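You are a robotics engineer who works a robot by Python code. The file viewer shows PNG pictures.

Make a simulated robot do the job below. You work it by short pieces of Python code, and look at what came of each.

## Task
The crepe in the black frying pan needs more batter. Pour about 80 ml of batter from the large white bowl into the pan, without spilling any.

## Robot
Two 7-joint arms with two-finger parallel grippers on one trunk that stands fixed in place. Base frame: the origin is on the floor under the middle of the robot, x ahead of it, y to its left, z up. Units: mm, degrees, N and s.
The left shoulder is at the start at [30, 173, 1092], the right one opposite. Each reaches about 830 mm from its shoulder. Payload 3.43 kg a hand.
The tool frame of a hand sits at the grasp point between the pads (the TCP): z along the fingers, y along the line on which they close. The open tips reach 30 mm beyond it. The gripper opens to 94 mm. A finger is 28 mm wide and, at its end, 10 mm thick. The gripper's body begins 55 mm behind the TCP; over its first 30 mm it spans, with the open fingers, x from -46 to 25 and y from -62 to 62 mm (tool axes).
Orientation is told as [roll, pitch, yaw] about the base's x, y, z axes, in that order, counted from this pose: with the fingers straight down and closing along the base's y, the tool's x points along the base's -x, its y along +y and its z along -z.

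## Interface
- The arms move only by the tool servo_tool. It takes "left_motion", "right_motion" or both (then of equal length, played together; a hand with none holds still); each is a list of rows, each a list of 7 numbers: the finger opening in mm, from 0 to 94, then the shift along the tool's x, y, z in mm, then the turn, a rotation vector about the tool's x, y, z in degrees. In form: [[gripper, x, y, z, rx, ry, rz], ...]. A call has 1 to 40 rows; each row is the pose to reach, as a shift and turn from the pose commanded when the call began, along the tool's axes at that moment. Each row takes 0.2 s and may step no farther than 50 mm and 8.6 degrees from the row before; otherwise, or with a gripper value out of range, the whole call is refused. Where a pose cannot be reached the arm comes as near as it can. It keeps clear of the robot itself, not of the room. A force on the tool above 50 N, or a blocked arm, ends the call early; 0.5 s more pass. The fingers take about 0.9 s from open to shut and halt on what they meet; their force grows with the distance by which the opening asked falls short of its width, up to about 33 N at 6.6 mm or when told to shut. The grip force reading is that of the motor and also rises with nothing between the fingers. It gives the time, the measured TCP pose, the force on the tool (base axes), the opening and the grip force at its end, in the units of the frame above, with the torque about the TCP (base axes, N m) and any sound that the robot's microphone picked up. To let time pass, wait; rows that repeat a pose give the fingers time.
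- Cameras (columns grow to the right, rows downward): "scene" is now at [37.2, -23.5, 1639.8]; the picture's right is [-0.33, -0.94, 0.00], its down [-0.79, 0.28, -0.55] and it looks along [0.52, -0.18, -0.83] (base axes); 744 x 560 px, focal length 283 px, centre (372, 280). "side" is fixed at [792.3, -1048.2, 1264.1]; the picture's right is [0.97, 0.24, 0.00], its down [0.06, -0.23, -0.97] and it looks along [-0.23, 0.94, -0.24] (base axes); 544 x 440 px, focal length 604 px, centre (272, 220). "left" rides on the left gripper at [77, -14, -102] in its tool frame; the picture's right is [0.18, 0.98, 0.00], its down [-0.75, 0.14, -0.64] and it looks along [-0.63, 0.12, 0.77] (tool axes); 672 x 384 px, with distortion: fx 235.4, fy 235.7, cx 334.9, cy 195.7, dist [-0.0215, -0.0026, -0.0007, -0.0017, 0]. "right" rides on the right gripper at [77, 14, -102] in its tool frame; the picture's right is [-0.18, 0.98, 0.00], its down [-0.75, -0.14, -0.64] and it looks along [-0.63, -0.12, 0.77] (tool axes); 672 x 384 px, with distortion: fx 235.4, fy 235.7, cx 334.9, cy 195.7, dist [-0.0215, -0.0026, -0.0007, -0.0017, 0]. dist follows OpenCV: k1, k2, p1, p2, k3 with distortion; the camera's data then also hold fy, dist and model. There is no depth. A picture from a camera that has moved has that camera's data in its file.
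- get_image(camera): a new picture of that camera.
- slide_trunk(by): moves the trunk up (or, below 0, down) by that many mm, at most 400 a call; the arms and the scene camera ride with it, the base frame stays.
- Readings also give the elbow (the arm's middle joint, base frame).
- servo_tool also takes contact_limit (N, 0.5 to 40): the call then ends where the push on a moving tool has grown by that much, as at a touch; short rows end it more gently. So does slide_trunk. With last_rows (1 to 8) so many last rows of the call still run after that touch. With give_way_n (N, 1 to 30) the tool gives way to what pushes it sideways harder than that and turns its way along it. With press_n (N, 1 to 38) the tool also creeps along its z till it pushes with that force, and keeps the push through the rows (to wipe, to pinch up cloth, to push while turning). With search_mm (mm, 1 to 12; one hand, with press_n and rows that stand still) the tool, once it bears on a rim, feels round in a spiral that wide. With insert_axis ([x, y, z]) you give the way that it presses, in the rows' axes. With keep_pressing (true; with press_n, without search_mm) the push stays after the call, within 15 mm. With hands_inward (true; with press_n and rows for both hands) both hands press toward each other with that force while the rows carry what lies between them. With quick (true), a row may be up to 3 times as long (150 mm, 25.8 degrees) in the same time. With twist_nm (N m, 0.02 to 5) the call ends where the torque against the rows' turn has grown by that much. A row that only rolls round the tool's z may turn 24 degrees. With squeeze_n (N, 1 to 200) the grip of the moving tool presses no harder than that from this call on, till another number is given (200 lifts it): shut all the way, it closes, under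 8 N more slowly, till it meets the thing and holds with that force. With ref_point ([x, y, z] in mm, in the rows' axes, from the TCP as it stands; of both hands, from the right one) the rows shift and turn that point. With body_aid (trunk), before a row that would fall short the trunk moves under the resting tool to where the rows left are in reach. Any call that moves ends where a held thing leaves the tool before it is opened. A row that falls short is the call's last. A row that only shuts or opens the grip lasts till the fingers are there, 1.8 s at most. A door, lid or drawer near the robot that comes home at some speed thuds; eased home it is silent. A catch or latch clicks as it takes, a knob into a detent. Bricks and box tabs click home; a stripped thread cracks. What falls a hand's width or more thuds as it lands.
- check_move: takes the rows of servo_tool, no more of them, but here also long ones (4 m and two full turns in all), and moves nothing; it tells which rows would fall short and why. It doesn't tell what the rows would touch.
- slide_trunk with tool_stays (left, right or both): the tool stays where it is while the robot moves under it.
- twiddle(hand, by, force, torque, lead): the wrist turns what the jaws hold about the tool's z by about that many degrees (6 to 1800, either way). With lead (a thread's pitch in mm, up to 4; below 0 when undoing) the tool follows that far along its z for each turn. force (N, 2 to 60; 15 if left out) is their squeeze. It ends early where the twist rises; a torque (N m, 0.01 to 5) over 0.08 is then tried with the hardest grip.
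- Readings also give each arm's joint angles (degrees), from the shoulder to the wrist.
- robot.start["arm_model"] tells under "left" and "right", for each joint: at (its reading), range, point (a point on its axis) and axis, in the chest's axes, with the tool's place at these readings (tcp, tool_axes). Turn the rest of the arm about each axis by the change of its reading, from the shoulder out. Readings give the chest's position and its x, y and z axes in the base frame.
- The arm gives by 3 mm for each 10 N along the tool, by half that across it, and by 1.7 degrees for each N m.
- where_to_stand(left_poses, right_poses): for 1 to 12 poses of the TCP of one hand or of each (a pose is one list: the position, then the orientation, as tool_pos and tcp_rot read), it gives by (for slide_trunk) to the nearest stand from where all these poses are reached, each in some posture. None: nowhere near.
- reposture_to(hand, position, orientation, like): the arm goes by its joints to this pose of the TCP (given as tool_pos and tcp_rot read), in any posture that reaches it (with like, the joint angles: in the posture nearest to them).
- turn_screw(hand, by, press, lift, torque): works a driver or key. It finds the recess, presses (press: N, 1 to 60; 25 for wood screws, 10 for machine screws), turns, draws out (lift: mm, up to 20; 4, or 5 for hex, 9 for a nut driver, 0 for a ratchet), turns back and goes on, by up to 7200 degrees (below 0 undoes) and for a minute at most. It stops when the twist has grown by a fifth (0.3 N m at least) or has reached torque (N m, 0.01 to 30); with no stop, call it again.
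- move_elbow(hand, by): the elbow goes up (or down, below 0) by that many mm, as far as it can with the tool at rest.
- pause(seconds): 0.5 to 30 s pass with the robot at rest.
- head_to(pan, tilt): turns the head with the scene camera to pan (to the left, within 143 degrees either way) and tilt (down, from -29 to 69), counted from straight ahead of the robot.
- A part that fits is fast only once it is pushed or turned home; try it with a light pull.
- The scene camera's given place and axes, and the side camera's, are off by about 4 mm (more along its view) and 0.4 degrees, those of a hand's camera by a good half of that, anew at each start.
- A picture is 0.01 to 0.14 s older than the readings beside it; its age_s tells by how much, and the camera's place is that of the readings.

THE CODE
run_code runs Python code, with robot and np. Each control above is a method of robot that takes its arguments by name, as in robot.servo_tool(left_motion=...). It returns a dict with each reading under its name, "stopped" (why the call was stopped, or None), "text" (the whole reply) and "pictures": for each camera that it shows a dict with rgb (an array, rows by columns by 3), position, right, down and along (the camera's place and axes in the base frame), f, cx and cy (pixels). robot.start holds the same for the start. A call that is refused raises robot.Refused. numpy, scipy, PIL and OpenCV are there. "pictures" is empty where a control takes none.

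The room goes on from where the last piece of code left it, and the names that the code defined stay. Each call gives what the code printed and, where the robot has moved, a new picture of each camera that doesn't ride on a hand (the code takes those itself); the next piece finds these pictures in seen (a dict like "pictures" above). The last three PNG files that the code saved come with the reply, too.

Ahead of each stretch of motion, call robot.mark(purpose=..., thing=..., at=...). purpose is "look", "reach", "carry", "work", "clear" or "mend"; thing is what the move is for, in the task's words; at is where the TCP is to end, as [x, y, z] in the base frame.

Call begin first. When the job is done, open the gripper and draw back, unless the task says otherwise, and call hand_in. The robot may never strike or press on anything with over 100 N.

Request:
begin()

```text
The code runs in /workdir/runs/start0.
time: 0.0
left_tool_pos: [428.2, 41.5, 1269.5]
left_tcp_rot: [-0.1, 0.1, 0.0]
left_ft_force: [-0.3, 0.3, 0.1]
left_torque: [0.0, 0.01, -0.03]
left_width: 94.1
left_grip_force: 0.0
left_joint angles: [-31.0, 26.5, 2.9, 62.4, -18.3, 102.0, 31.6]
left_elbow: [180.3, 180.5, 1380.5]
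right_tool_pos: [372.0, -338.6, 1184.4]
right_tcp_rot: [0.0, 0.1, 0.0]
right_ft_force: [-0.8, 0.5, -0.5]
right_torque: [0.01, -0.01, -0.02]
right_width: 93.8
right_grip_force: 0.0
right_joint angles: [10.6, 2.0, 1.9, 92.1, -20.0, 83.1, -6.8]
right_elbow: [73.6, -288.8, 1390.9]
trunk travel left (down, up): [-209.0, 201.0]
chest position: [-0.0, 0.6, 1091.5]
chest axes: [[1.0, -0.0002, 0.0], [0.0002, 1.0, 0.0], [0.0, 0.0, 1.0]]
head pan, tilt: [-19.3, 56.6]
at 0 s; pictures: scene, side
```

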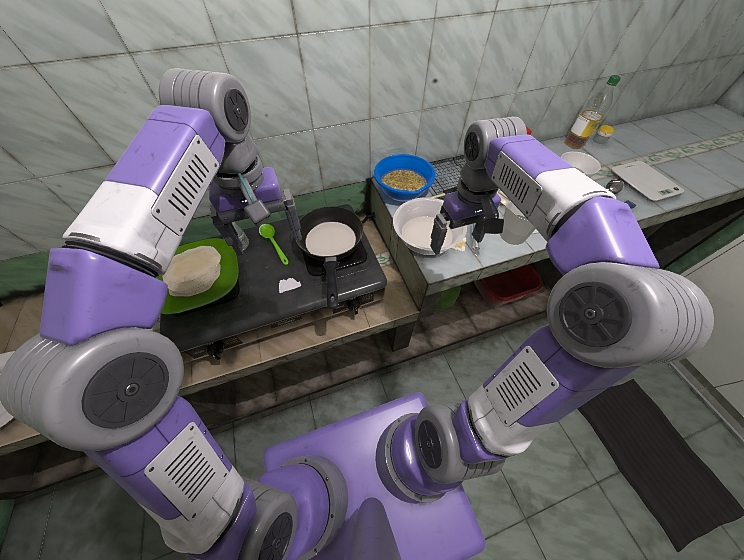

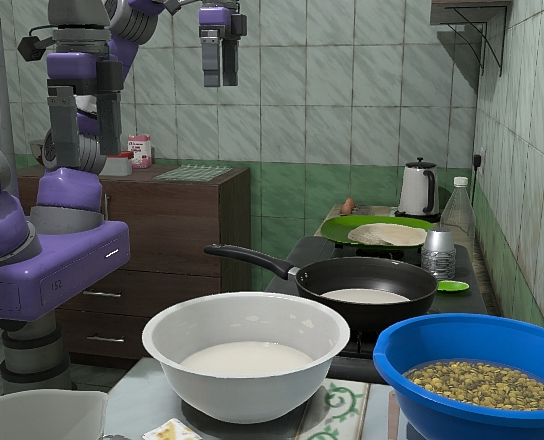

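```python
from PIL import Image
import cv2, json
print(robot.start.keys())
print(robot.start['arm_model'])
P={}
for c in ['scene','side','left','right']:
    r=robot.get_image(camera=c)
    P[c]=r['pictures'][c]
    print(c,{k:v for k,v in P[c].items() if k!='rgb'})
def save(p,name,crop=None,s=2):
    im=Image.fromarray(np.array(p['rgb']).astype(np.uint8))
    if crop: im=im.crop(crop)
    im=im.resize((int(im.width*s),int(im.height*s)),Image.LANCZOS)
    im.save(name)
save(P['scene'],'a.png',(270,130,570,330),5)
save(P['right'],'b.png',None,2)
save(P['left'],'c.png',None,2)
```

```text
dict_keys(['stopped', 'text', 'time', 'left_tool_pos', 'left_tcp_rot', 'left_ft_force', 'left_torque', 'left_width', 'left_grip_force', 'left_joint angles', 'left_elbow', 'right_tool_pos', 'right_tcp_rot', 'right_ft_force', 'right_torque', 'right_width', 'right_grip_force', 'right_joint angles', 'right_elbow', 'trunk travel left (down, up)', 'chest position', 'chest axes', 'head pan, tilt', 'pictures', 'arm_model'])
{'left': {'at': [-30.99, 26.54, 2.92, 62.39, -18.29, 101.98, 31.6], 'range': [[-129.0, 129.0], [-84.0, 118.0], [-147.0, 147.0], [2.0, 147.0], [-164.0, 164.0], [-115.0, 115.0], [-172.0, 172.0]], 'point': [[30.0, 119.2, -148.5], [30.0, 173.4, 0.0], [67.0, 182.2, 88.9], [179.7, 180.5, 287.6], [258.9, 144.8, 340.4], [427.5, 41.0, 382.4], [427.5, 41.0, 312.4]], 'axis': [[0.0, 0.3429, 0.9394], [0.5148, 0.8053, -0.294], [-0.383, -0.0907, -0.9193], [0.5532, 0.7744, -0.3069], [-0.833, 0.5128, -0.2076], [0.5242, 0.8516, 0.0], [-0.0001, 0.0, 1.0]], 'slides': [False, False, False, False, False, False, False], 'tcp': [427.5, 41.0, 177.4], 'tool_axes': [[-1.0, 0.0002, -0.0001], [0.0002, 1.0, 0.0], [0.0001, 0.0, -1.0]]}, 'right': {'at': [10.62, 2.04, 1.86, 92.1, -20.02, 83.12, -6.81], 'range':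 [[-129.0, 129.0], [-84.0, 118.0], [-147.0, 147.0], [2.0, 147.0], [-164.0, 164.0], [-115.0, 115.0], [-172.0, 172.0]], 'point': [[30.0, -119.2, -148.5], [30.0, -173.4, 0.0], [33.4, -207.2, 90.6], [76.3, -290.5, 298.9], [172.7, -314.3, 320.6], [372.2, -338.2, 296.4], [372.2, -338.1, 226.4]], 'axis': [[0.0, 0.3429, -0.9394], [0.1843, 0.9233, 0.337], [0.0349, -0.3488, 0.9365], [0.1522, 0.928, 0.34], [0.9858, -0.1178, -0.1198], [0.1187, 0.9929, 0.0002], [0.0001, 0.0002, -1.0]], 'slides': [False, False, False, False, False, False, False], 'tcp': [372.2, -338.1, 91.4], 'tool_axes': [[-1.0, 0.0002, -0.0001], [0.0002, 1.0, 0.0002], [0.0001, 0.0002, -1.0]]}}
scene {'position': array([  37.2,  -23.5, 1639.8]), 'right': array([-0.3307, -0.9437,  0.    ]), 'down': array([-0.7876,  0.276 , -0.5509]), 'along': array([ 0.5199, -0.1822, -0.8346]), 'f': 283.2, 'cx': 372.0, 'cy': 280.0, 'age_s': 0.028}
side {'position': array([  792.3, -1048.2,  1264.1]), 'right': array([0.9711, 0.2386, 0.    ]), 'down': array([ 0.0571, -0.2326, -0.9709]), 'along': array([-0.2316,  0.9429, -0.2395]), 'f': 604.4, 'cx': 272.0, 'cy': 220.0, 'age_s': 0.052}
left {'position': array([ 351.1,   27.6, 1370. ]), 'right': array([-0.1837,  0.983 ,  0.001 ]), 'down': array([0.7535, 0.1401, 0.6424]), 'along': array([ 0.6312,  0.1188, -0.7665]), 'f': 235.4, 'cx': 334.9, 'cy': 195.7, 'fy': 235.7, 'dist': array([-0.0215, -0.0026, -0.0007, -0.0017,  0.    ]), 'model': 'radial', 'age_s': 0.055}
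right {'position': array([ 296.7, -324.3, 1284.7]), 'right': array([1.838e-01, 9.829e-01, 9.000e-04]), 'down': array([ 0.7541, -0.1415,  0.6413]), 'along': array([ 0.6304, -0.1172, -0.7673]), 'f': 235.4, 'cx': 334.9, 'cy': 195.7, 'fy': 235.7, 'dist': array([-0.0215, -0.0026, -0.0007, -0.0017,  0.    ]), 'model': 'radial', 'age_s': 0.047}
at 0 s; pictures: a.png, b.png, c.png
```

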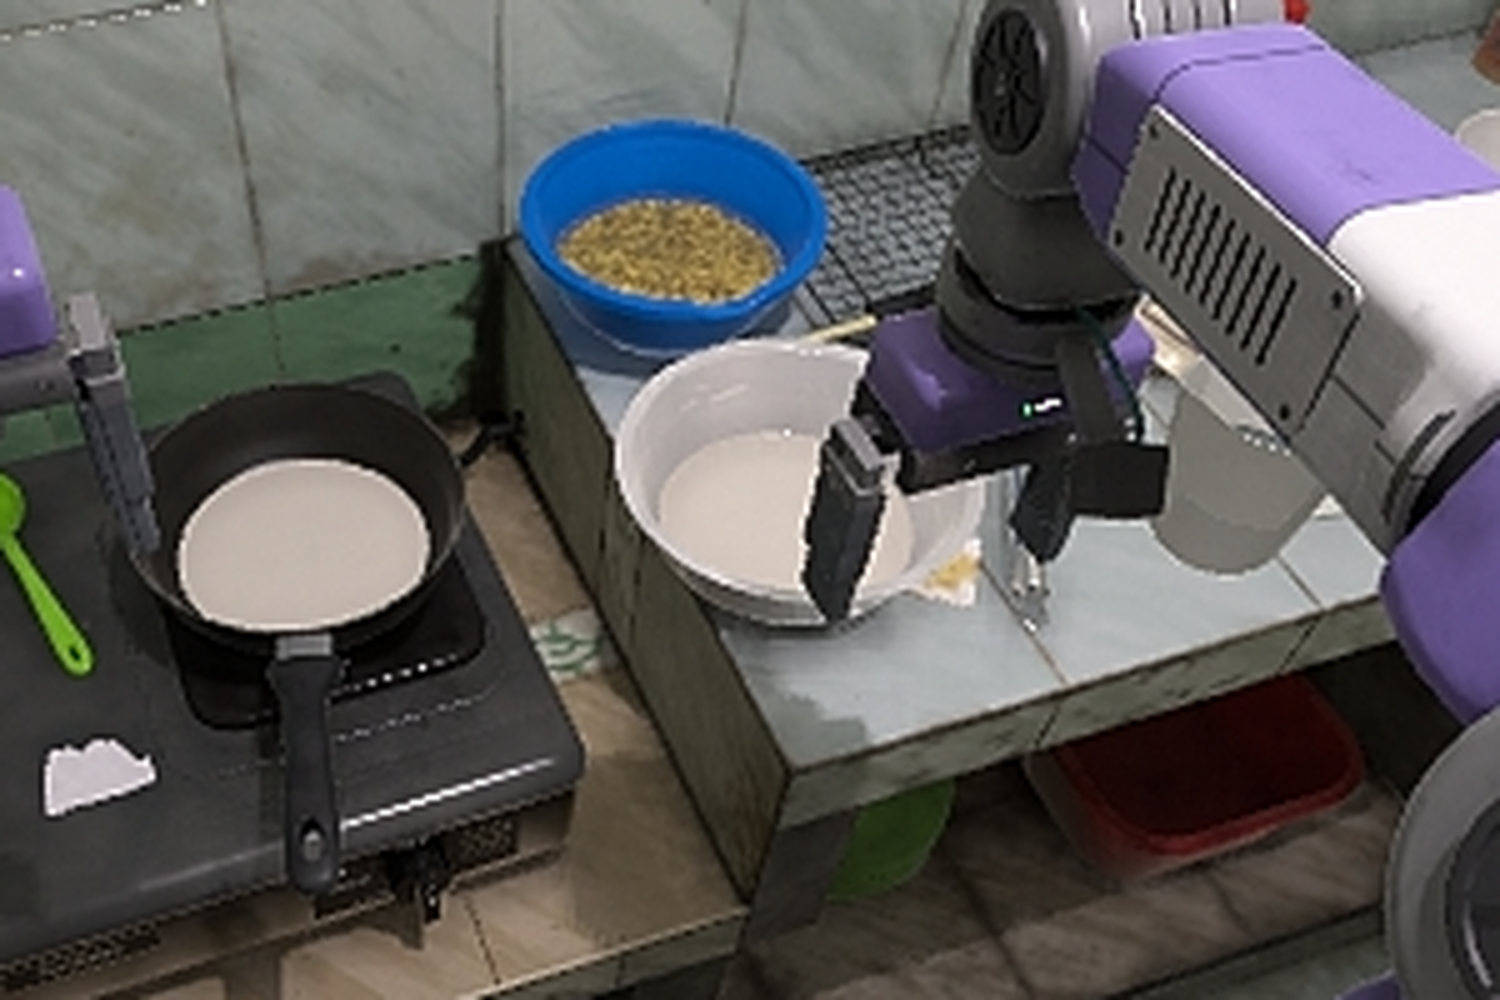

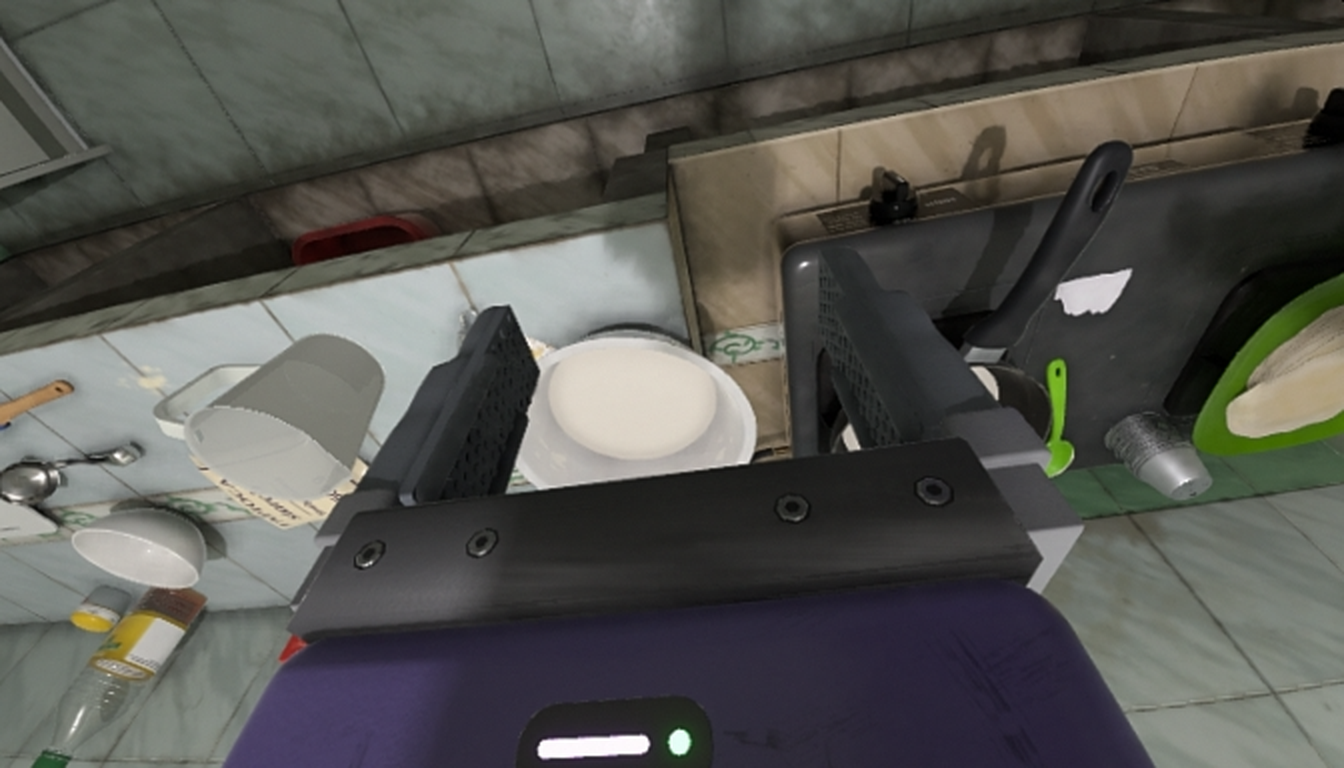

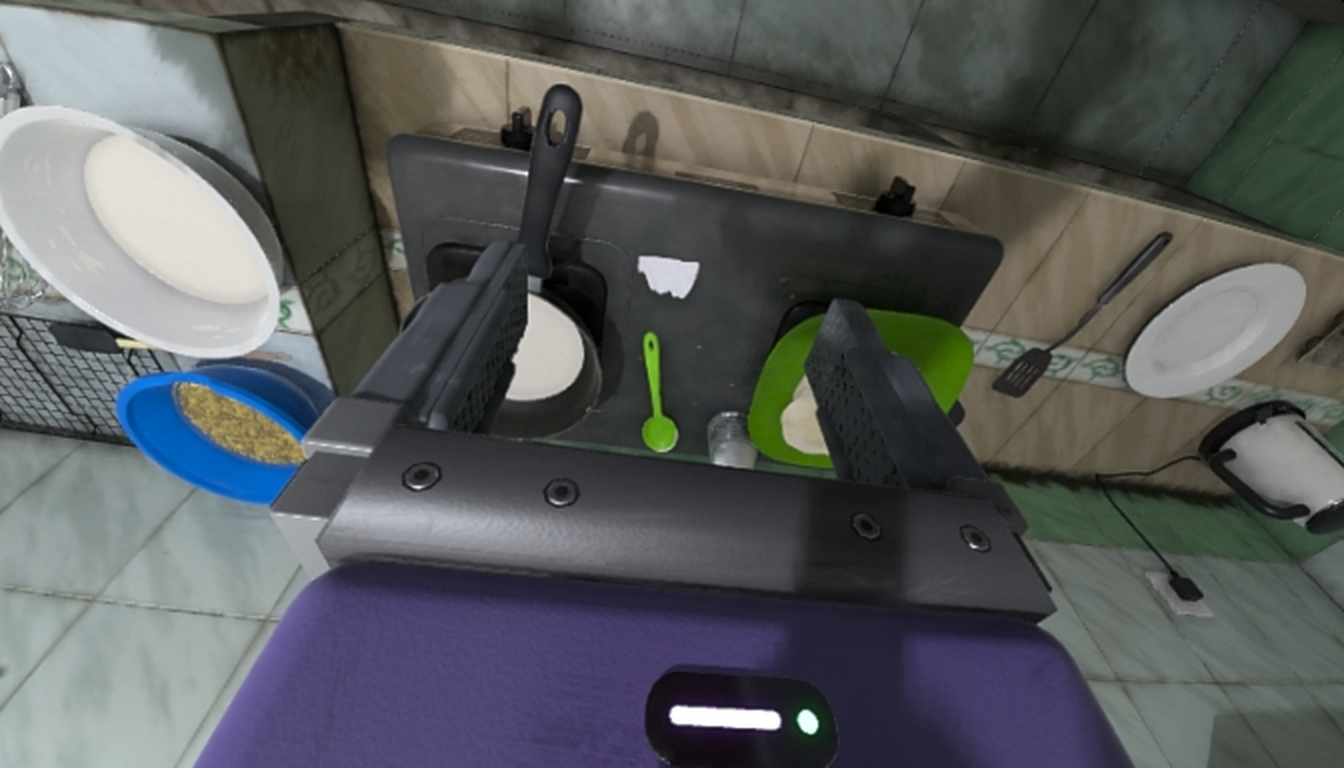

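```python
save(P['side'],'a.png',(120,230,460,440),4)
save(P['left'],'b.png',(0,30,200,230),6)
save(P['right'],'c.png',(220,130,420,270),7)
```

```text
at 0 s; pictures: a.png, b.png, c.png
```

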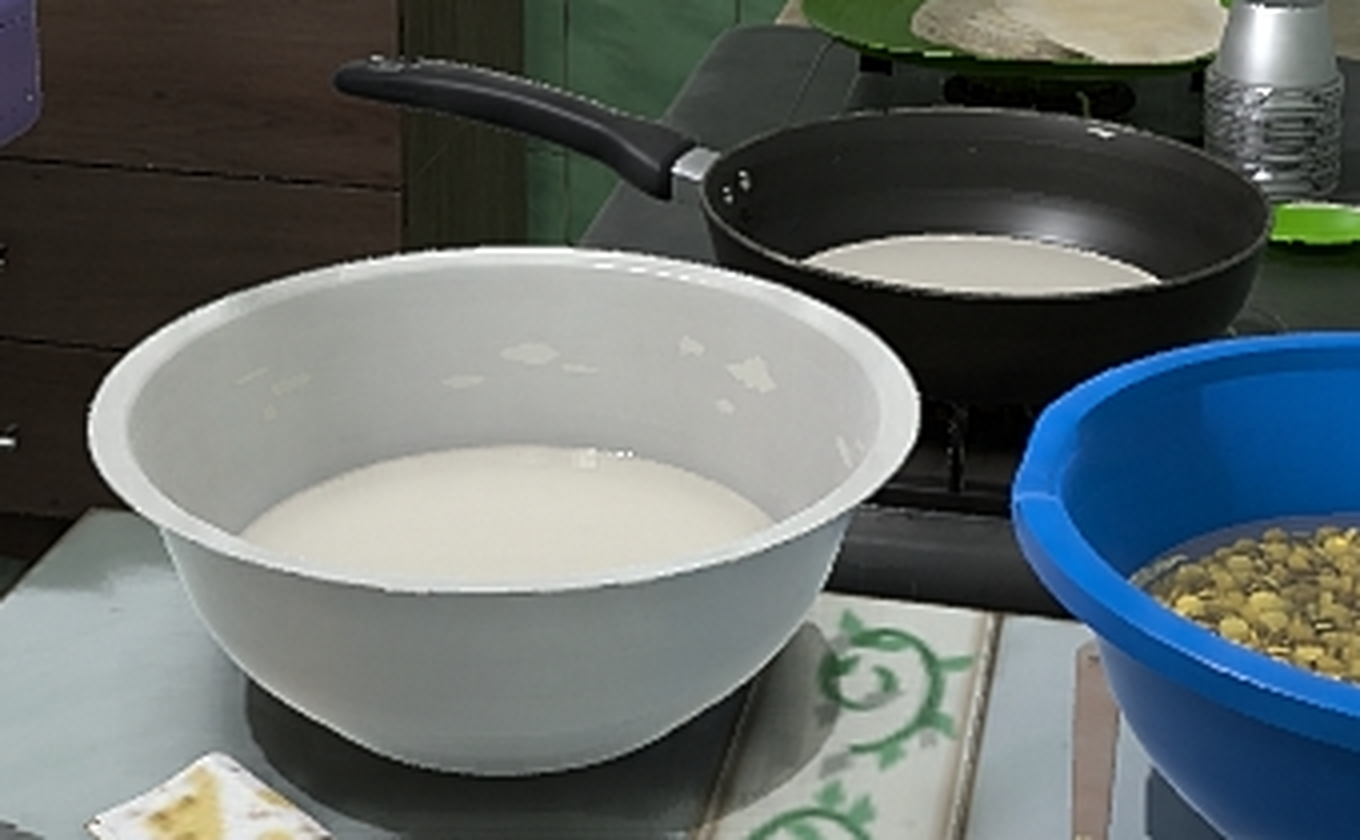

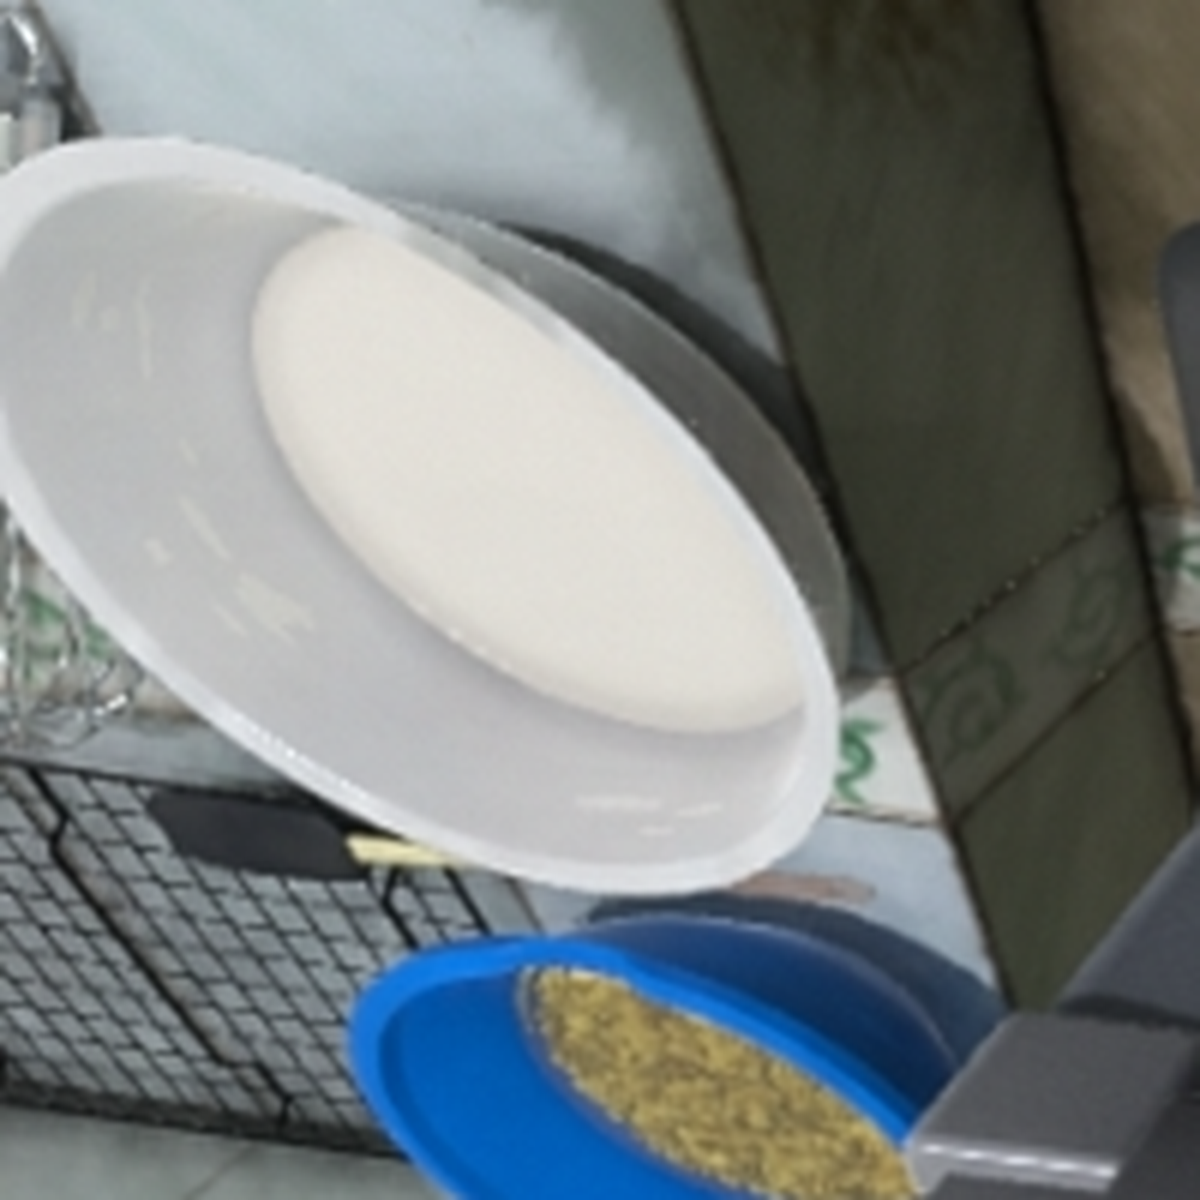

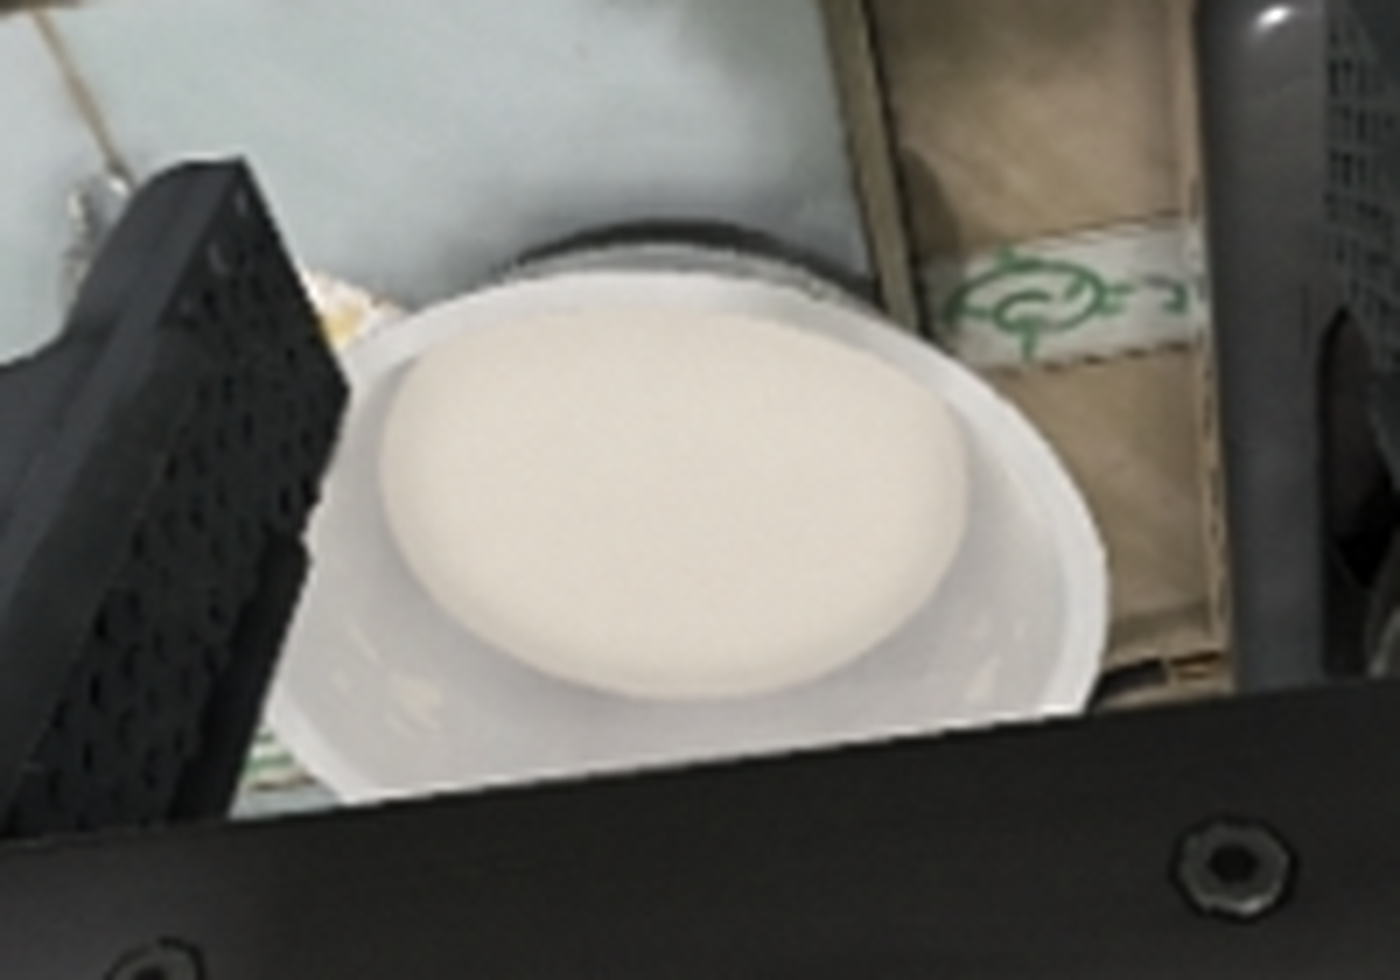

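```python
from scipy.optimize import least_squares
from scipy.spatial.transform import Rotation as R
def ray(p,uv):
    uv=np.atleast_2d(np.array(uv,float))
    if 'dist' in p:
        K=np.array([[p['f'],0,p['cx']],[0,p['fy'],p['cy']],[0,0,1]])
        n=cv2.undistortPoints(uv.reshape(-1,1,2),K,np.array(p['dist'])).reshape(-1,2)
    else:
        n=(uv-[p['cx'],p['cy']])/p['f']
    d=n[:,:1]*np.array(p['right'])+n[:,1:]*np.array(p['down'])+np.array(p['along'])
    return d/np.linalg.norm(d,axis=1,keepdims=True)
def proj(p,X):
    X=np.atleast_2d(X)-np.array(p['position'])
    x=X@np.array(p['right']);y=X@np.array(p['down']);z=X@np.array(p['along'])
    x=x/z;y=y/z
    if 'dist' in p:
        k1,k2,p1,p2,k3=p['dist'];r2=x*x+y*y
        s=1+k1*r2+k2*r2**2
        x,y=x*s+2*p1*x*y+p2*(r2+2*x*x),y*s+p1*(r2+2*y*y)+2*p2*x*y
        return np.c_[x*p['f']+p['cx'],y*p['fy']+p['cy']]
    return np.c_[x*p['f']+p['cx'],y*p['f']+p['cy']]
def onz(p,uv,z):
    d=ray(p,uv);o=np.array(p['position'])
    return o+d*((z-o[2])/d[:,2:3])
def un(pts,o,s): return np.array(pts,float)/s+np.array(o)-0.5
def circ(c,n=720):
    t=np.linspace(0,2*np.pi,n)
    return np.c_[c[0]+c[3]*np.cos(t),c[1]+c[3]*np.sin(t),np.full(n,c[2])]
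def resid_curve(uv,pts):
    out=[]
    for q in pts:
        i=np.argmin(((uv[:-1]-q)**2).sum(1)); 
        t=uv[i+1]-uv[i-1 if i>0 else -2]; t/=np.linalg.norm(t)
        out.append(t[0]*(q-uv[i])[1]-t[1]*(q-uv[i])[0])
    return np.array(out)
def fitc(obs,c0):
    f=lambda c: np.concatenate([resid_curve(proj(p,circ(c)),pts) for p,pts in obs])
    s=least_squares(f,c0,diff_step=1e-4)
    return s.x,np.round(s.fun,1)
def tri(obs):
    A=np.zeros((3,3));b=np.zeros(3)
    for p,uv in obs:
        d=ray(p,uv)[0];M=np.eye(3)-np.outer(d,d);A+=M;b+=M@np.array(p['position'])
    X=np.linalg.solve(A,b)
    return X,[np.round(proj(p,X)[0]-np.ravel(uv),1) for p,uv in obs]
sd=lambda x:(P['side'],un(x,(120,230),4))
lf=lambda x:(P['left'],un(x,(0,30),6))
rt=lambda x:(P['right'],un(x,(220,130),7))
sc=lambda x:(P['scene'],un(x,(270,130),5))
rim_obs=[sd([(87,430),(130,352),(250,286),(400,253),(520,246),(700,262),(830,305),(900,360),(921,415),(880,490),(750,555),(600,586),(480,593),(330,581),(200,544),(120,492)]),
 lf([(130,137),(250,155),(350,190),(700,440),(800,590),(839,720),(800,835),(650,894),(500,872),(350,812),(200,718),(70,590),(20,165)]),
 rt([(400,318),(500,284),(620,269),(760,283),(900,328),(1020,415),(1100,540),(1110,610),(1090,700),(330,790),(275,730)]),
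 sc([(615,460),(640,385),(700,347),(770,338),(850,348),(640,540),(700,590),(770,608)])]
rimc,e=fitc(rim_obs,[550,-330,950,130]);print('rim',rimc,e)
in_obs=[sd([(126,432),(160,365),(260,308),(400,275),(520,264),(700,279),(810,322),(880,410),(850,478),(770,525),(160,490),(240,536)]),
 lf([(130,176),(40,222),(0,290),(803,720),(770,820),(650,865),(500,845)]),
 rt([(1065,600),(1045,500),(1045,700),(380,790),(310,725)])]
inc,e=fitc(in_obs,rimc);print('inner',inc,e)
liq_obs=[sd([(245,530),(300,488),(400,457),(520,445),(650,458),(730,490),(770,520)]),
 lf([(330,228),(275,270),(252,340),(275,450),(350,570),(450,647),(570,705),(700,733),(790,715)]),
 rt([(410,370),(381,460),(410,570),(500,650),(600,690),(700,701),(820,672),(920,590),(968,480),(955,420)]),
 sc([(660,510),(680,465),(730,437),(790,431),(680,555),(912,535)])]
liqc,e=fitc(liq_obs,rimc-[0,0,50,30]);print('liq',liqc,e)
pan_obs=[sd([(702,190),(740,145),(830,116),(960,106),(1100,118),(1220,158),(1271,215),(1230,266),(1130,290),(1000,297),(860,282),(750,245)]),
 sc([(310,383),(220,400),(160,440),(400,398),(450,440),(467,495),(445,570),(380,620),(230,630),(160,595)]),
 (P['left'],un([(601,380),(590,415),(550,436),(510,438),(590,335),(565,305)],(0,0),2))]
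panc,e=fitc(pan_obs,[600,-50,900,120]);print('pan',panc,e)
pl_obs=[sd([(805,262),(870,242),(960,235),(1050,243),(1120,262),(1160,282)]),
 sc([(178,555),(200,502),(250,470),(320,459),(390,478),(425,515),(430,550),(405,595),(350,622),(280,630),(215,613)]),
 (P['left'],un([(584,355),(575,380),(550,396),(520,400),(572,322),(545,300)],(0,0),2))]
plc,e=fitc(pl_obs,panc-[0,0,40,30]);print('panliq',plc,e)
print('counter corner',tri([sc([(793,772)]),(P['left'],un([(219,35)],(0,0),2)),(P['right'],un([(667,220)],(0,0),2)),sd([(90,507)])]))
print('handle end',tri([sc([(312,845)]),(P['left'],un([(558,125)],(0,0),2)),(P['right'],un([(1106,190)],(0,0),2)),sd([(400,62)])]))
```

```text
rim [ 606.44348729 -417.94047053  972.4002057   119.41570986] [ 0.8  0.3  0.7  0.6  0.5  0.8  0.8  0.5  0.6  0.5 -0.2 -0.4 -0.3 -0.
  0.  -0.1  0.5  0.7  1.   2.2  1.5  1.1 -0.6 -1.  -1.2 -1.3 -1.2 -2.
 -0.7  0.  -0.4 -0.9 -1.6 -1.8 -2.4 -1.9 -1.5 -0.8  1.9  1.5 -0.7  0.5
  0.9  0.2  0.4  1.3  2.3  1.5]
inner [ 606.60512801 -418.53921199  970.89469002  108.30413962] [ 1.   0.2 -0.2 -0.5  0.2  1.3  0.7  0.1  0.2 -0.7  0.1 -0.4  1.8 -0.9
 -2.4  1.1  0.7 -0.9 -1.6 -1.6 -0.6 -0.8  1.7  2. ]
liq [ 606.87515005 -419.86024216  916.28618768   85.67974808] [ 0.3  0.9  0.2  0.2  0.8  0.4  0.3  0.8 -1.2 -2.2 -1.6  0.  -0.8 -1.4
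 -0.5  1.6  1.2  1.3  1.7  1.   0.8  0.7 -0.3 -1.9 -0.4 -0.4 -0.4 -0.1
 -0.   0.4 -1.7  0.6]
pan [ 714.64677396 -103.38278005  936.25700235  115.93526967] [-2.2 -1.1 -0.1  0.5  1.2  0.7  0.   0.5 -0.4 -0.4 -0.2 -0.7  0.2  0.
 -0.5  1.4  1.3  0.6  1.2  0.9 -0.9 -1.2 -0.6  0.1 -1.4 -1.8  1.5  3. ]
panliq [ 718.48214181 -105.66252092  886.98176012   86.55692566] [ 0.1 -0.   0.   0.1 -0.1 -0.5  0.2  0.6  0.2  0.   0.5  1.1  0.9 -0.2
 -2.3 -2.8 -1.6  1.5  0.3 -1.2 -1.3  1.8  0.9]
counter corner (array([ 437.11399238, -350.7515916 ,  880.86987219]), [array([-0.6,  0.1]), array([-3.6, -0.1]), array([ 1.5, -1.3]), array([0.3, 1.5])])
handle end (array([444.16736052, -45.84710832, 954.86098595]), [array([-0.7, -0.3]), array([-0.7,  2.1]), array([ 0.9, -0.9]), array([-1.9,  0.9])])
at 0 s; pictures: none, as the robot has not moved
```

```python
def adj(p,d):
    q=dict(p);Rm=R.from_rotvec(np.radians(d[3:])).as_matrix()
    q['position']=np.array(p['position'])+d[:3]
    for k in('right','down','along'): q[k]=Rm@np.array(p[k])
    return q
names=['scene','side','left','right']
def nm(p): return [n for n in names if P[n] is p][0]
sets=[rim_obs,in_obs,liq_obs,pan_obs,pl_obs]
ptsobs=[[sc([(793,772)]),(P['right'],un([(667,220)],(0,0),2)),sd([(90,507)]),(P['left'],un([(219,35)],(0,0),2))],
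 [sc([(312,845)]),(P['left'],un([(558,125)],(0,0),2)),(P['right'],un([(1106,190)],(0,0),2))],
 [sc([(75,657)]),(P['left'],un([(651,344)],(0,0),2)),(P['right'],un([(1058,372)],(0,0),2))],
 [sc([(47,815)]),(P['left'],un([(699,263)],(0,0),2)),(P['right'],un([(1132,269)],(0,0),2))]]
X0=[tri(o)[0] for o in ptsobs]
def fb(v):
    C={n:adj(P[n],v[6*i:6*i+6]) for i,n in enumerate(names)}
    b=v[24:]
    cs=[[b[0],b[1],b[2],b[3]],[b[0],b[1],b[4],b[5]],[b[0],b[1],b[6],b[7]],[b[8],b[9],b[10],b[11]],[b[8],b[9],b[12],b[13]]]
    r=[]
    for c,obs in zip(cs,sets):
        for p,pts in obs: r.append(resid_curve(proj(C[nm(p)],circ(c)),pts)/0.5)
    for j,o in enumerate(ptsobs):
        for p,uv in o: r.append((proj(C[nm(p)],b[14+3*j:17+3*j])[0]-uv[0])/0.7)
    for i in range(4):
        s=1 if i<2 else .6
        r.append(v[6*i:6*i+3]/(3*s));r.append(v[6*i+3:6*i+6]/(.35*s))
    return np.concatenate(r)
v0=np.r_[np.zeros(24),rimc,inc[2:],liqc[2:],panc,plc[2:],np.ravel(X0)]
s=least_squares(fb,v0,loss='soft_l1')
np.set_printoptions(precision=2,suppress=True,linewidth=160)
print(s.x[:24].reshape(4,6));print(s.x[24:38]);print(s.x[38:].reshape(-1,3));print(np.sqrt((s.fun**2).mean()))
V=s.x.copy()
C={n:adj(P[n],V[6*i:6*i+6]) for i,n in enumerate(names)}
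def avg(c,n=6):
    L=[robot.get_image(camera=c) for i in range(n)]
    p=dict(L[-1]['pictures'][c]);p['rgb']=np.mean([np.array(l['pictures'][c]['rgb'],float) for l in L],0)
    p['sd']=np.std([np.array(l['pictures'][c]['rgb'],float) for l in L],0).mean()
    return p
S0=avg('side',6);print(S0['sd'])
r=robot.get_image(camera='scene');print(r['text'])
save(S0,'a.png',(130,280,260,440),8)
save(S0,'b.png',(250,280,380,440),8)
save(S0,'c.png',(285,245,450,345),9)
```

```text
[[ 2.01 -0.28  0.89 -0.04  0.28  0.27]
 [ 0.06 -0.45 -2.71  0.03  0.09  0.  ]
 [ 0.39 -0.68  2.8   0.02  0.03 -0.09]
 [-1.21  1.04 -1.38  0.14  0.05  0.1 ]]
[ 606.3  -419.38  971.29  119.79  969.41  108.64  914.07   86.81  716.35 -104.3   934.47  115.41  885.09   85.82]
[[ 436.61 -350.33  880.57]
 [ 441.87  -46.1   955.49]
 [ 702.55   66.81  851.86]
 [ 581.47  105.74  845.98]]
1.299730829311685
0.6706357811332844
taken
at 0 s; pictures: a.png, b.png, c.png
```

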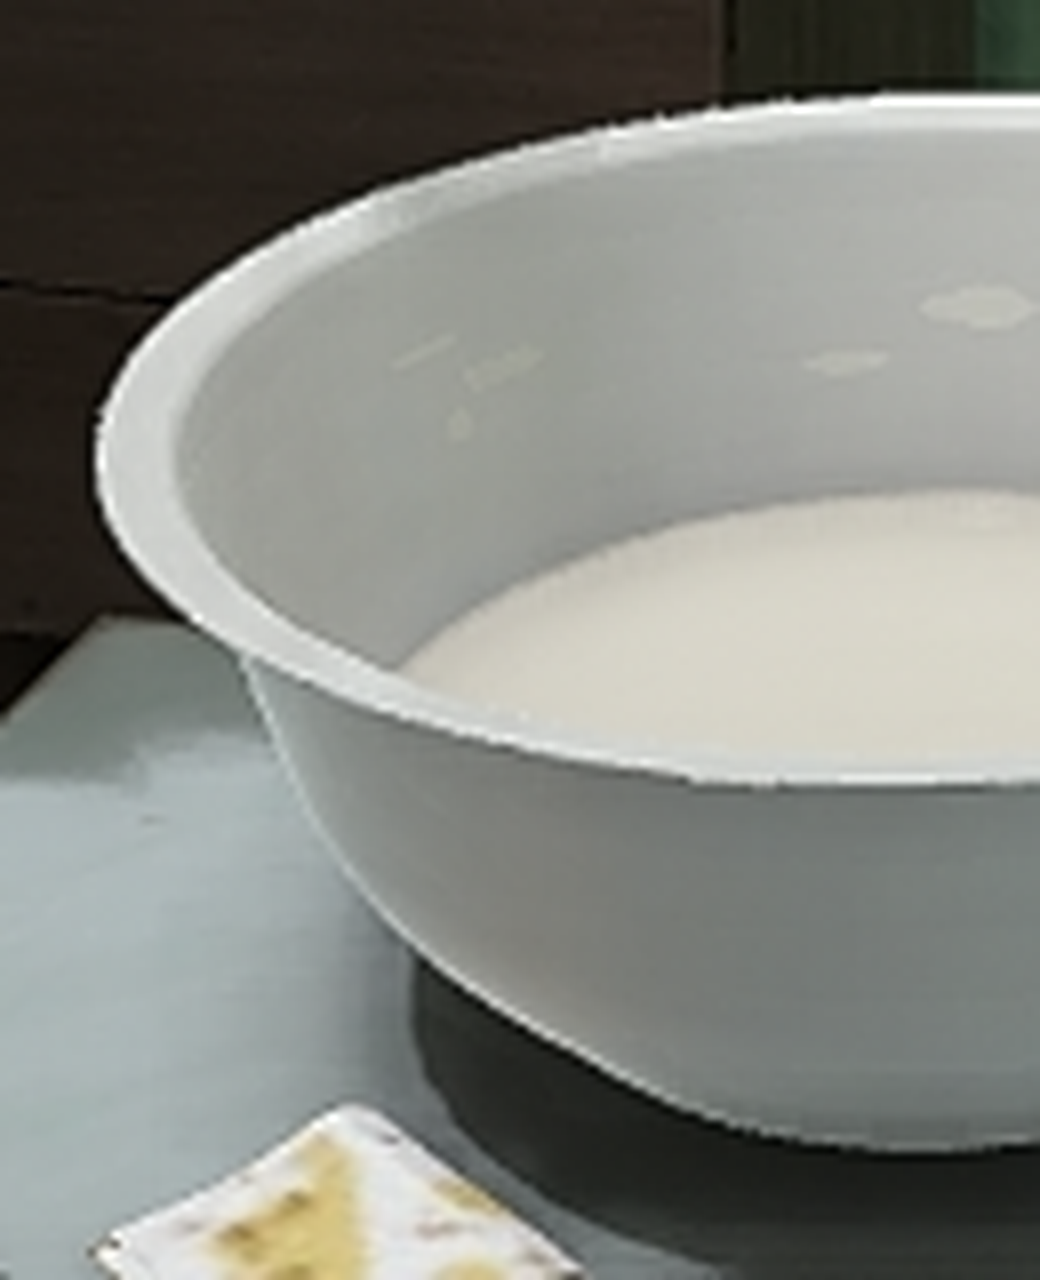

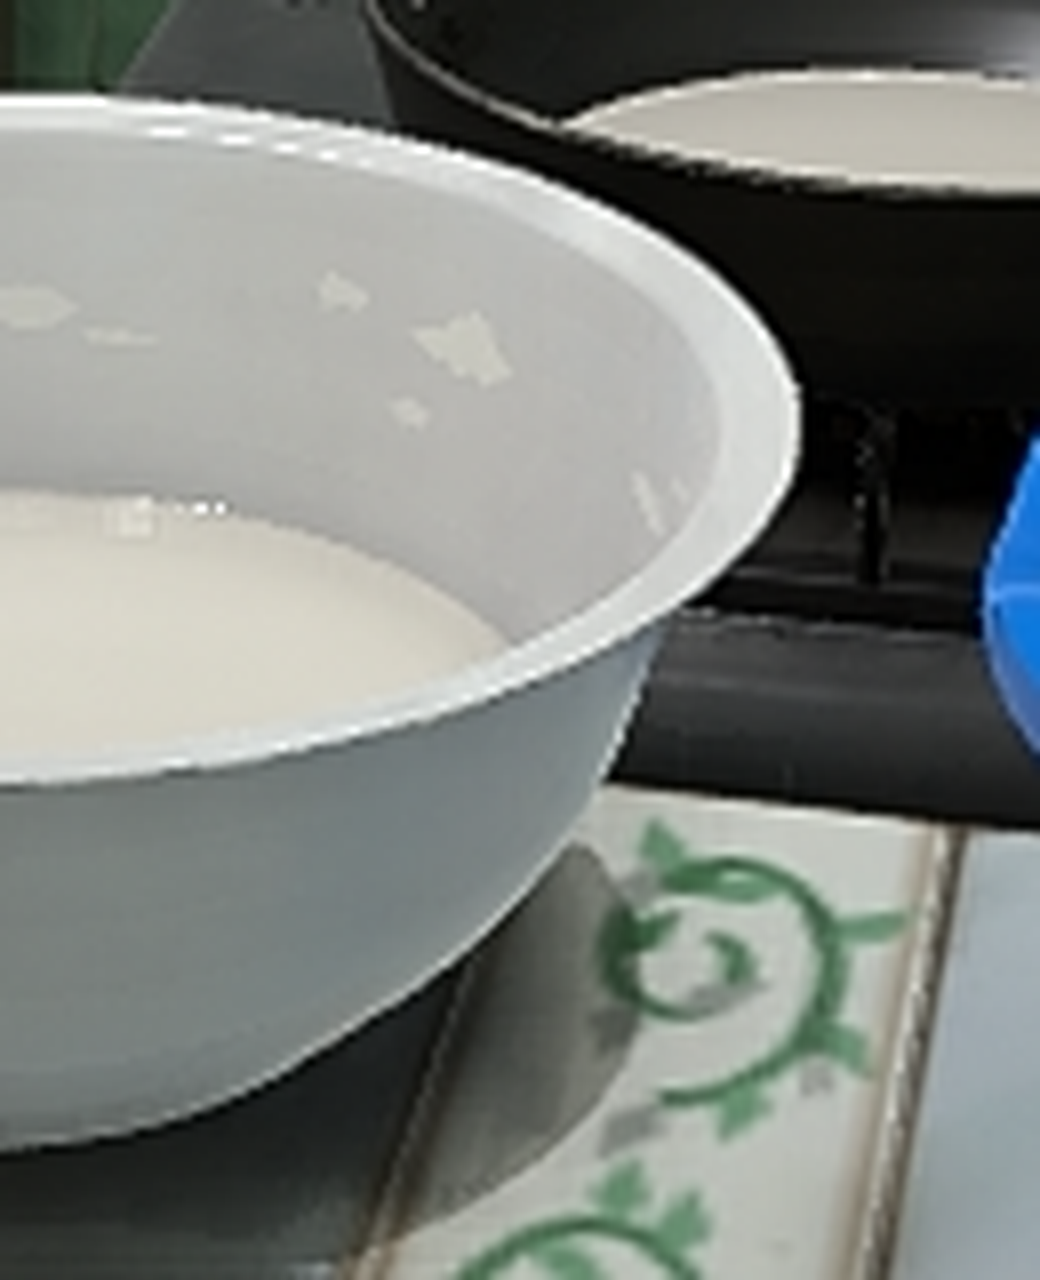

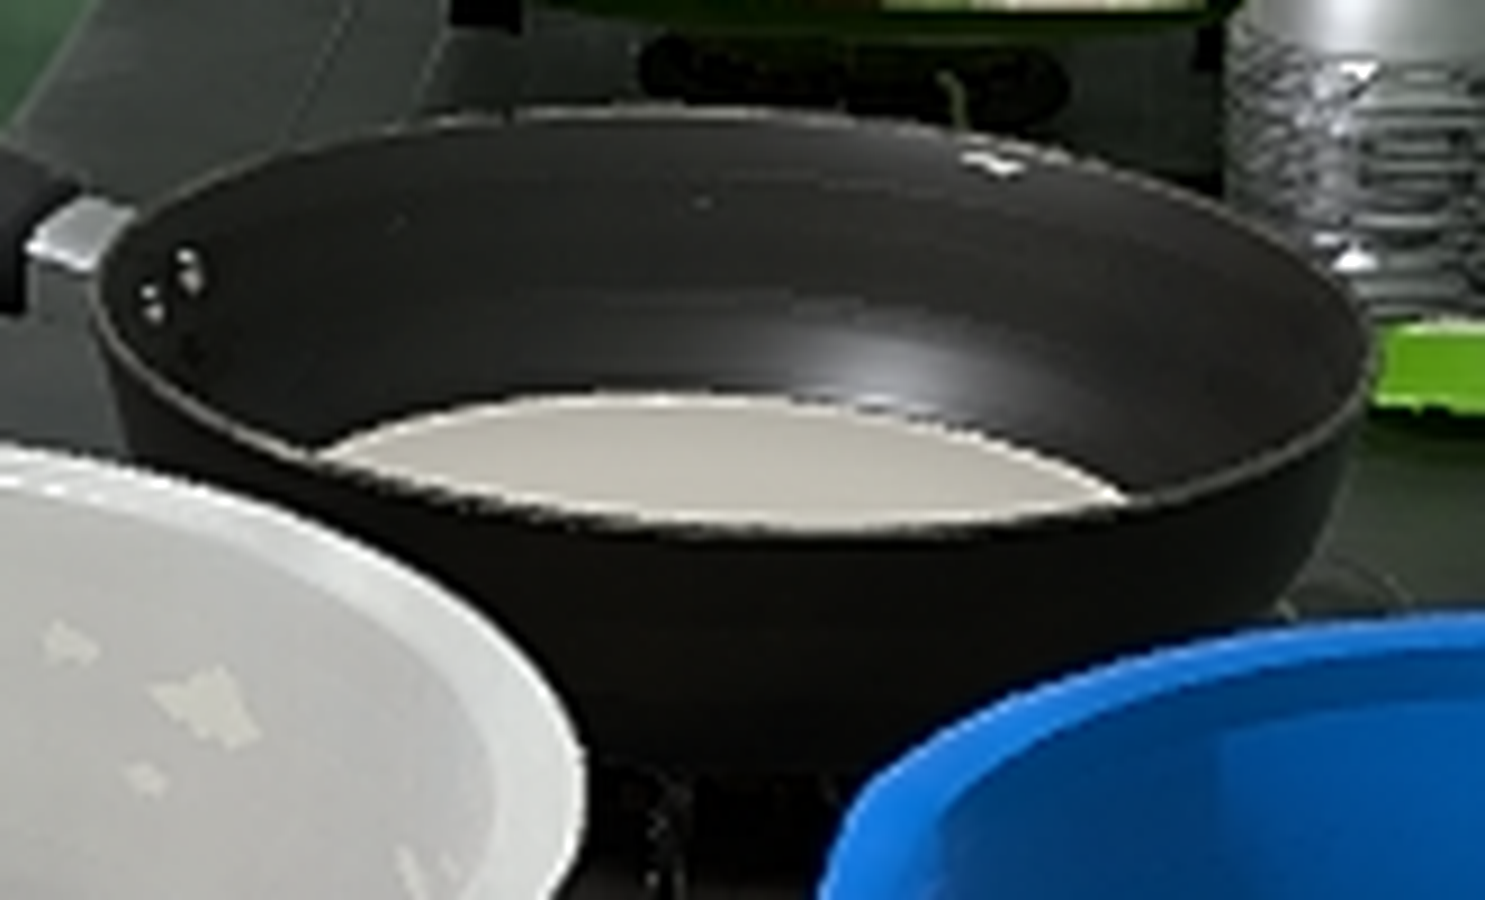

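```python
BC=V[24:26].copy();PC=V[32:34].copy()
silL=un([(240,660),(270,735),(300,800),(340,865),(380,918),(420,958),(480,1000),(560,1050),(640,1092),(720,1122),(820,1145),(930,1153)],(130,280),8)
silR=un([(668,620),(640,700),(605,780),(570,835),(520,895),(460,950),(380,1000),(300,1048),(220,1090),(140,1122),(50,1145)],(250,280),8)
for z in range(970,874,-5):
    o=[]
    for sl in (silL,silR):
        d=np.linalg.norm(onz(C['side'],sl,z)[:,:2]-BC,axis=1);o+= [round(d.min(),1),d.argmin()]
    print(z,o)
silP=un([(1372,370),(1345,460),(1320,540),(1280,600),(1250,630),(100,330),(125,430)],(285,245),9)
for z in range(935,870,-5):
    d=np.linalg.norm(onz(C['side'],silP,z)[:,:2]-PC,axis=1);print('pan',z,d)
print('sachet',onz(C['scene'],un([(975,603),(920,590),(978,540)],(270,130),5),881))
print('whisk',onz(C['scene'],un([(1035,620),(1005,480)],(270,130),5),890))
print('jug',onz(C['scene'],un([(1150,520),(1220,575),(1290,520)],(270,130),5),881))
bl,e=fitc([(C['scene'],un([(520,220),(560,150),(660,120),(770,150),(829,225),(790,290),(680,322),(570,290)],(270,130),5)),(C['side'],un([(1012,500),(1060,400),(1200,345),(1340,332),(1100,600),(1300,690)],(120,230),4))],[850,-420,980,120]);print('blue',bl,e)
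```

```text
970 [np.float64(120.3), np.int64(0), np.float64(119.3), np.int64(0)]
965 [np.float64(115.2), np.int64(0), np.float64(114.4), np.int64(0)]
960 [np.float64(110.8), np.int64(0), np.float64(110.1), np.int64(0)]
955 [np.float64(107.1), np.int64(0), np.float64(106.6), np.int64(0)]
950 [np.float64(104.2), np.int64(0), np.float64(104.0), np.int64(0)]
945 [np.float64(102.3), np.int64(0), np.float64(102.3), np.int64(0)]
940 [np.float64(101.3), np.int64(0), np.float64(101.6), np.int64(0)]
935 [np.float64(99.4), np.int64(1), np.float64(99.5), np.int64(1)]
930 [np.float64(98.0), np.int64(1), np.float64(98.2), np.int64(1)]
925 [np.float64(95.9), np.int64(2), np.float64(96.0), np.int64(2)]
920 [np.float64(93.8), np.int64(3), np.float64(93.5), np.int64(3)]
915 [np.float64(91.2), np.int64(3), np.float64(90.5), np.int64(4)]
910 [np.float64(88.2), np.int64(4), np.float64(86.7), np.int64(5)]
905 [np.float64(83.4), np.int64(6), np.float64(81.2), np.int64(6)]
900 [np.float64(78.9), np.int64(7), np.float64(75.8), np.int64(6)]
895 [np.float64(73.5), np.int64(7), np.float64(70.6), np.int64(7)]
890 [np.float64(68.3), np.int64(8), np.float64(64.8), np.int64(7)]
885 [np.float64(62.1), np.int64(9), np.float64(59.2), np.int64(8)]
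880 [np.float64(55.1), np.int64(10), np.float64(53.1), np.int64(8)]
875 [np.float64(47.2), np.int64(11), np.float64(46.3), np.int64(9)]
pan 935 [113.71 122.91 141.58 157.41 165.6  115.56 131.  ]
pan 930 [113.54 117.45 133.37 147.94 155.65 113.64 124.06]
pan 925 [115.15 113.35 125.98 138.96 146.08 113.44 118.2 ]
pan 920 [118.47 110.78 119.54 130.57 136.96 114.98 113.6 ]
pan 915 [123.36 109.84 114.22 122.89 128.37 118.18 110.43]
pan 910 [129.65 110.57 110.18 116.08 120.45 122.91 108.8 ]
pan 905 [137.14 112.93 107.58 110.28 113.33 129.01 108.77]
pan 900 [145.65 116.84 106.5  105.67 107.16 136.29 110.37]
pan 895 [155.01 122.13 107.   102.4  102.13 144.58 113.5 ]
pan 890 [165.08 128.65 109.06 100.6   98.4  153.71 118.06]
pan 885 [175.73 136.21 112.59 100.37  96.13 163.54 123.89]
pan 880 [186.86 144.65 117.46 101.69  95.42 173.95 130.81]
pan 875 [198.4  153.82 123.51 104.53  96.3  184.85 138.67]
sachet [[ 521.   -528.98  881.  ]
 [ 543.65 -498.6   881.  ]
 [ 571.34 -559.49  881.  ]]
whisk [[ 489.06 -554.06  890.  ]
 [ 609.8  -600.31  890.  ]]
jug [[ 548.08 -686.05  881.  ]
 [ 487.65 -703.6   881.  ]
 [ 515.39 -781.42  881.  ]]
blue [ 867.43 -436.54  974.36  113.81] [-0.2 -0.1  0.7  0.1  1.   0.9  1.3  0.5  0.7 -1.3 -0.3  0.5 -0.1 -1.1]
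at 0 s; pictures: none, as the robot has not moved
```

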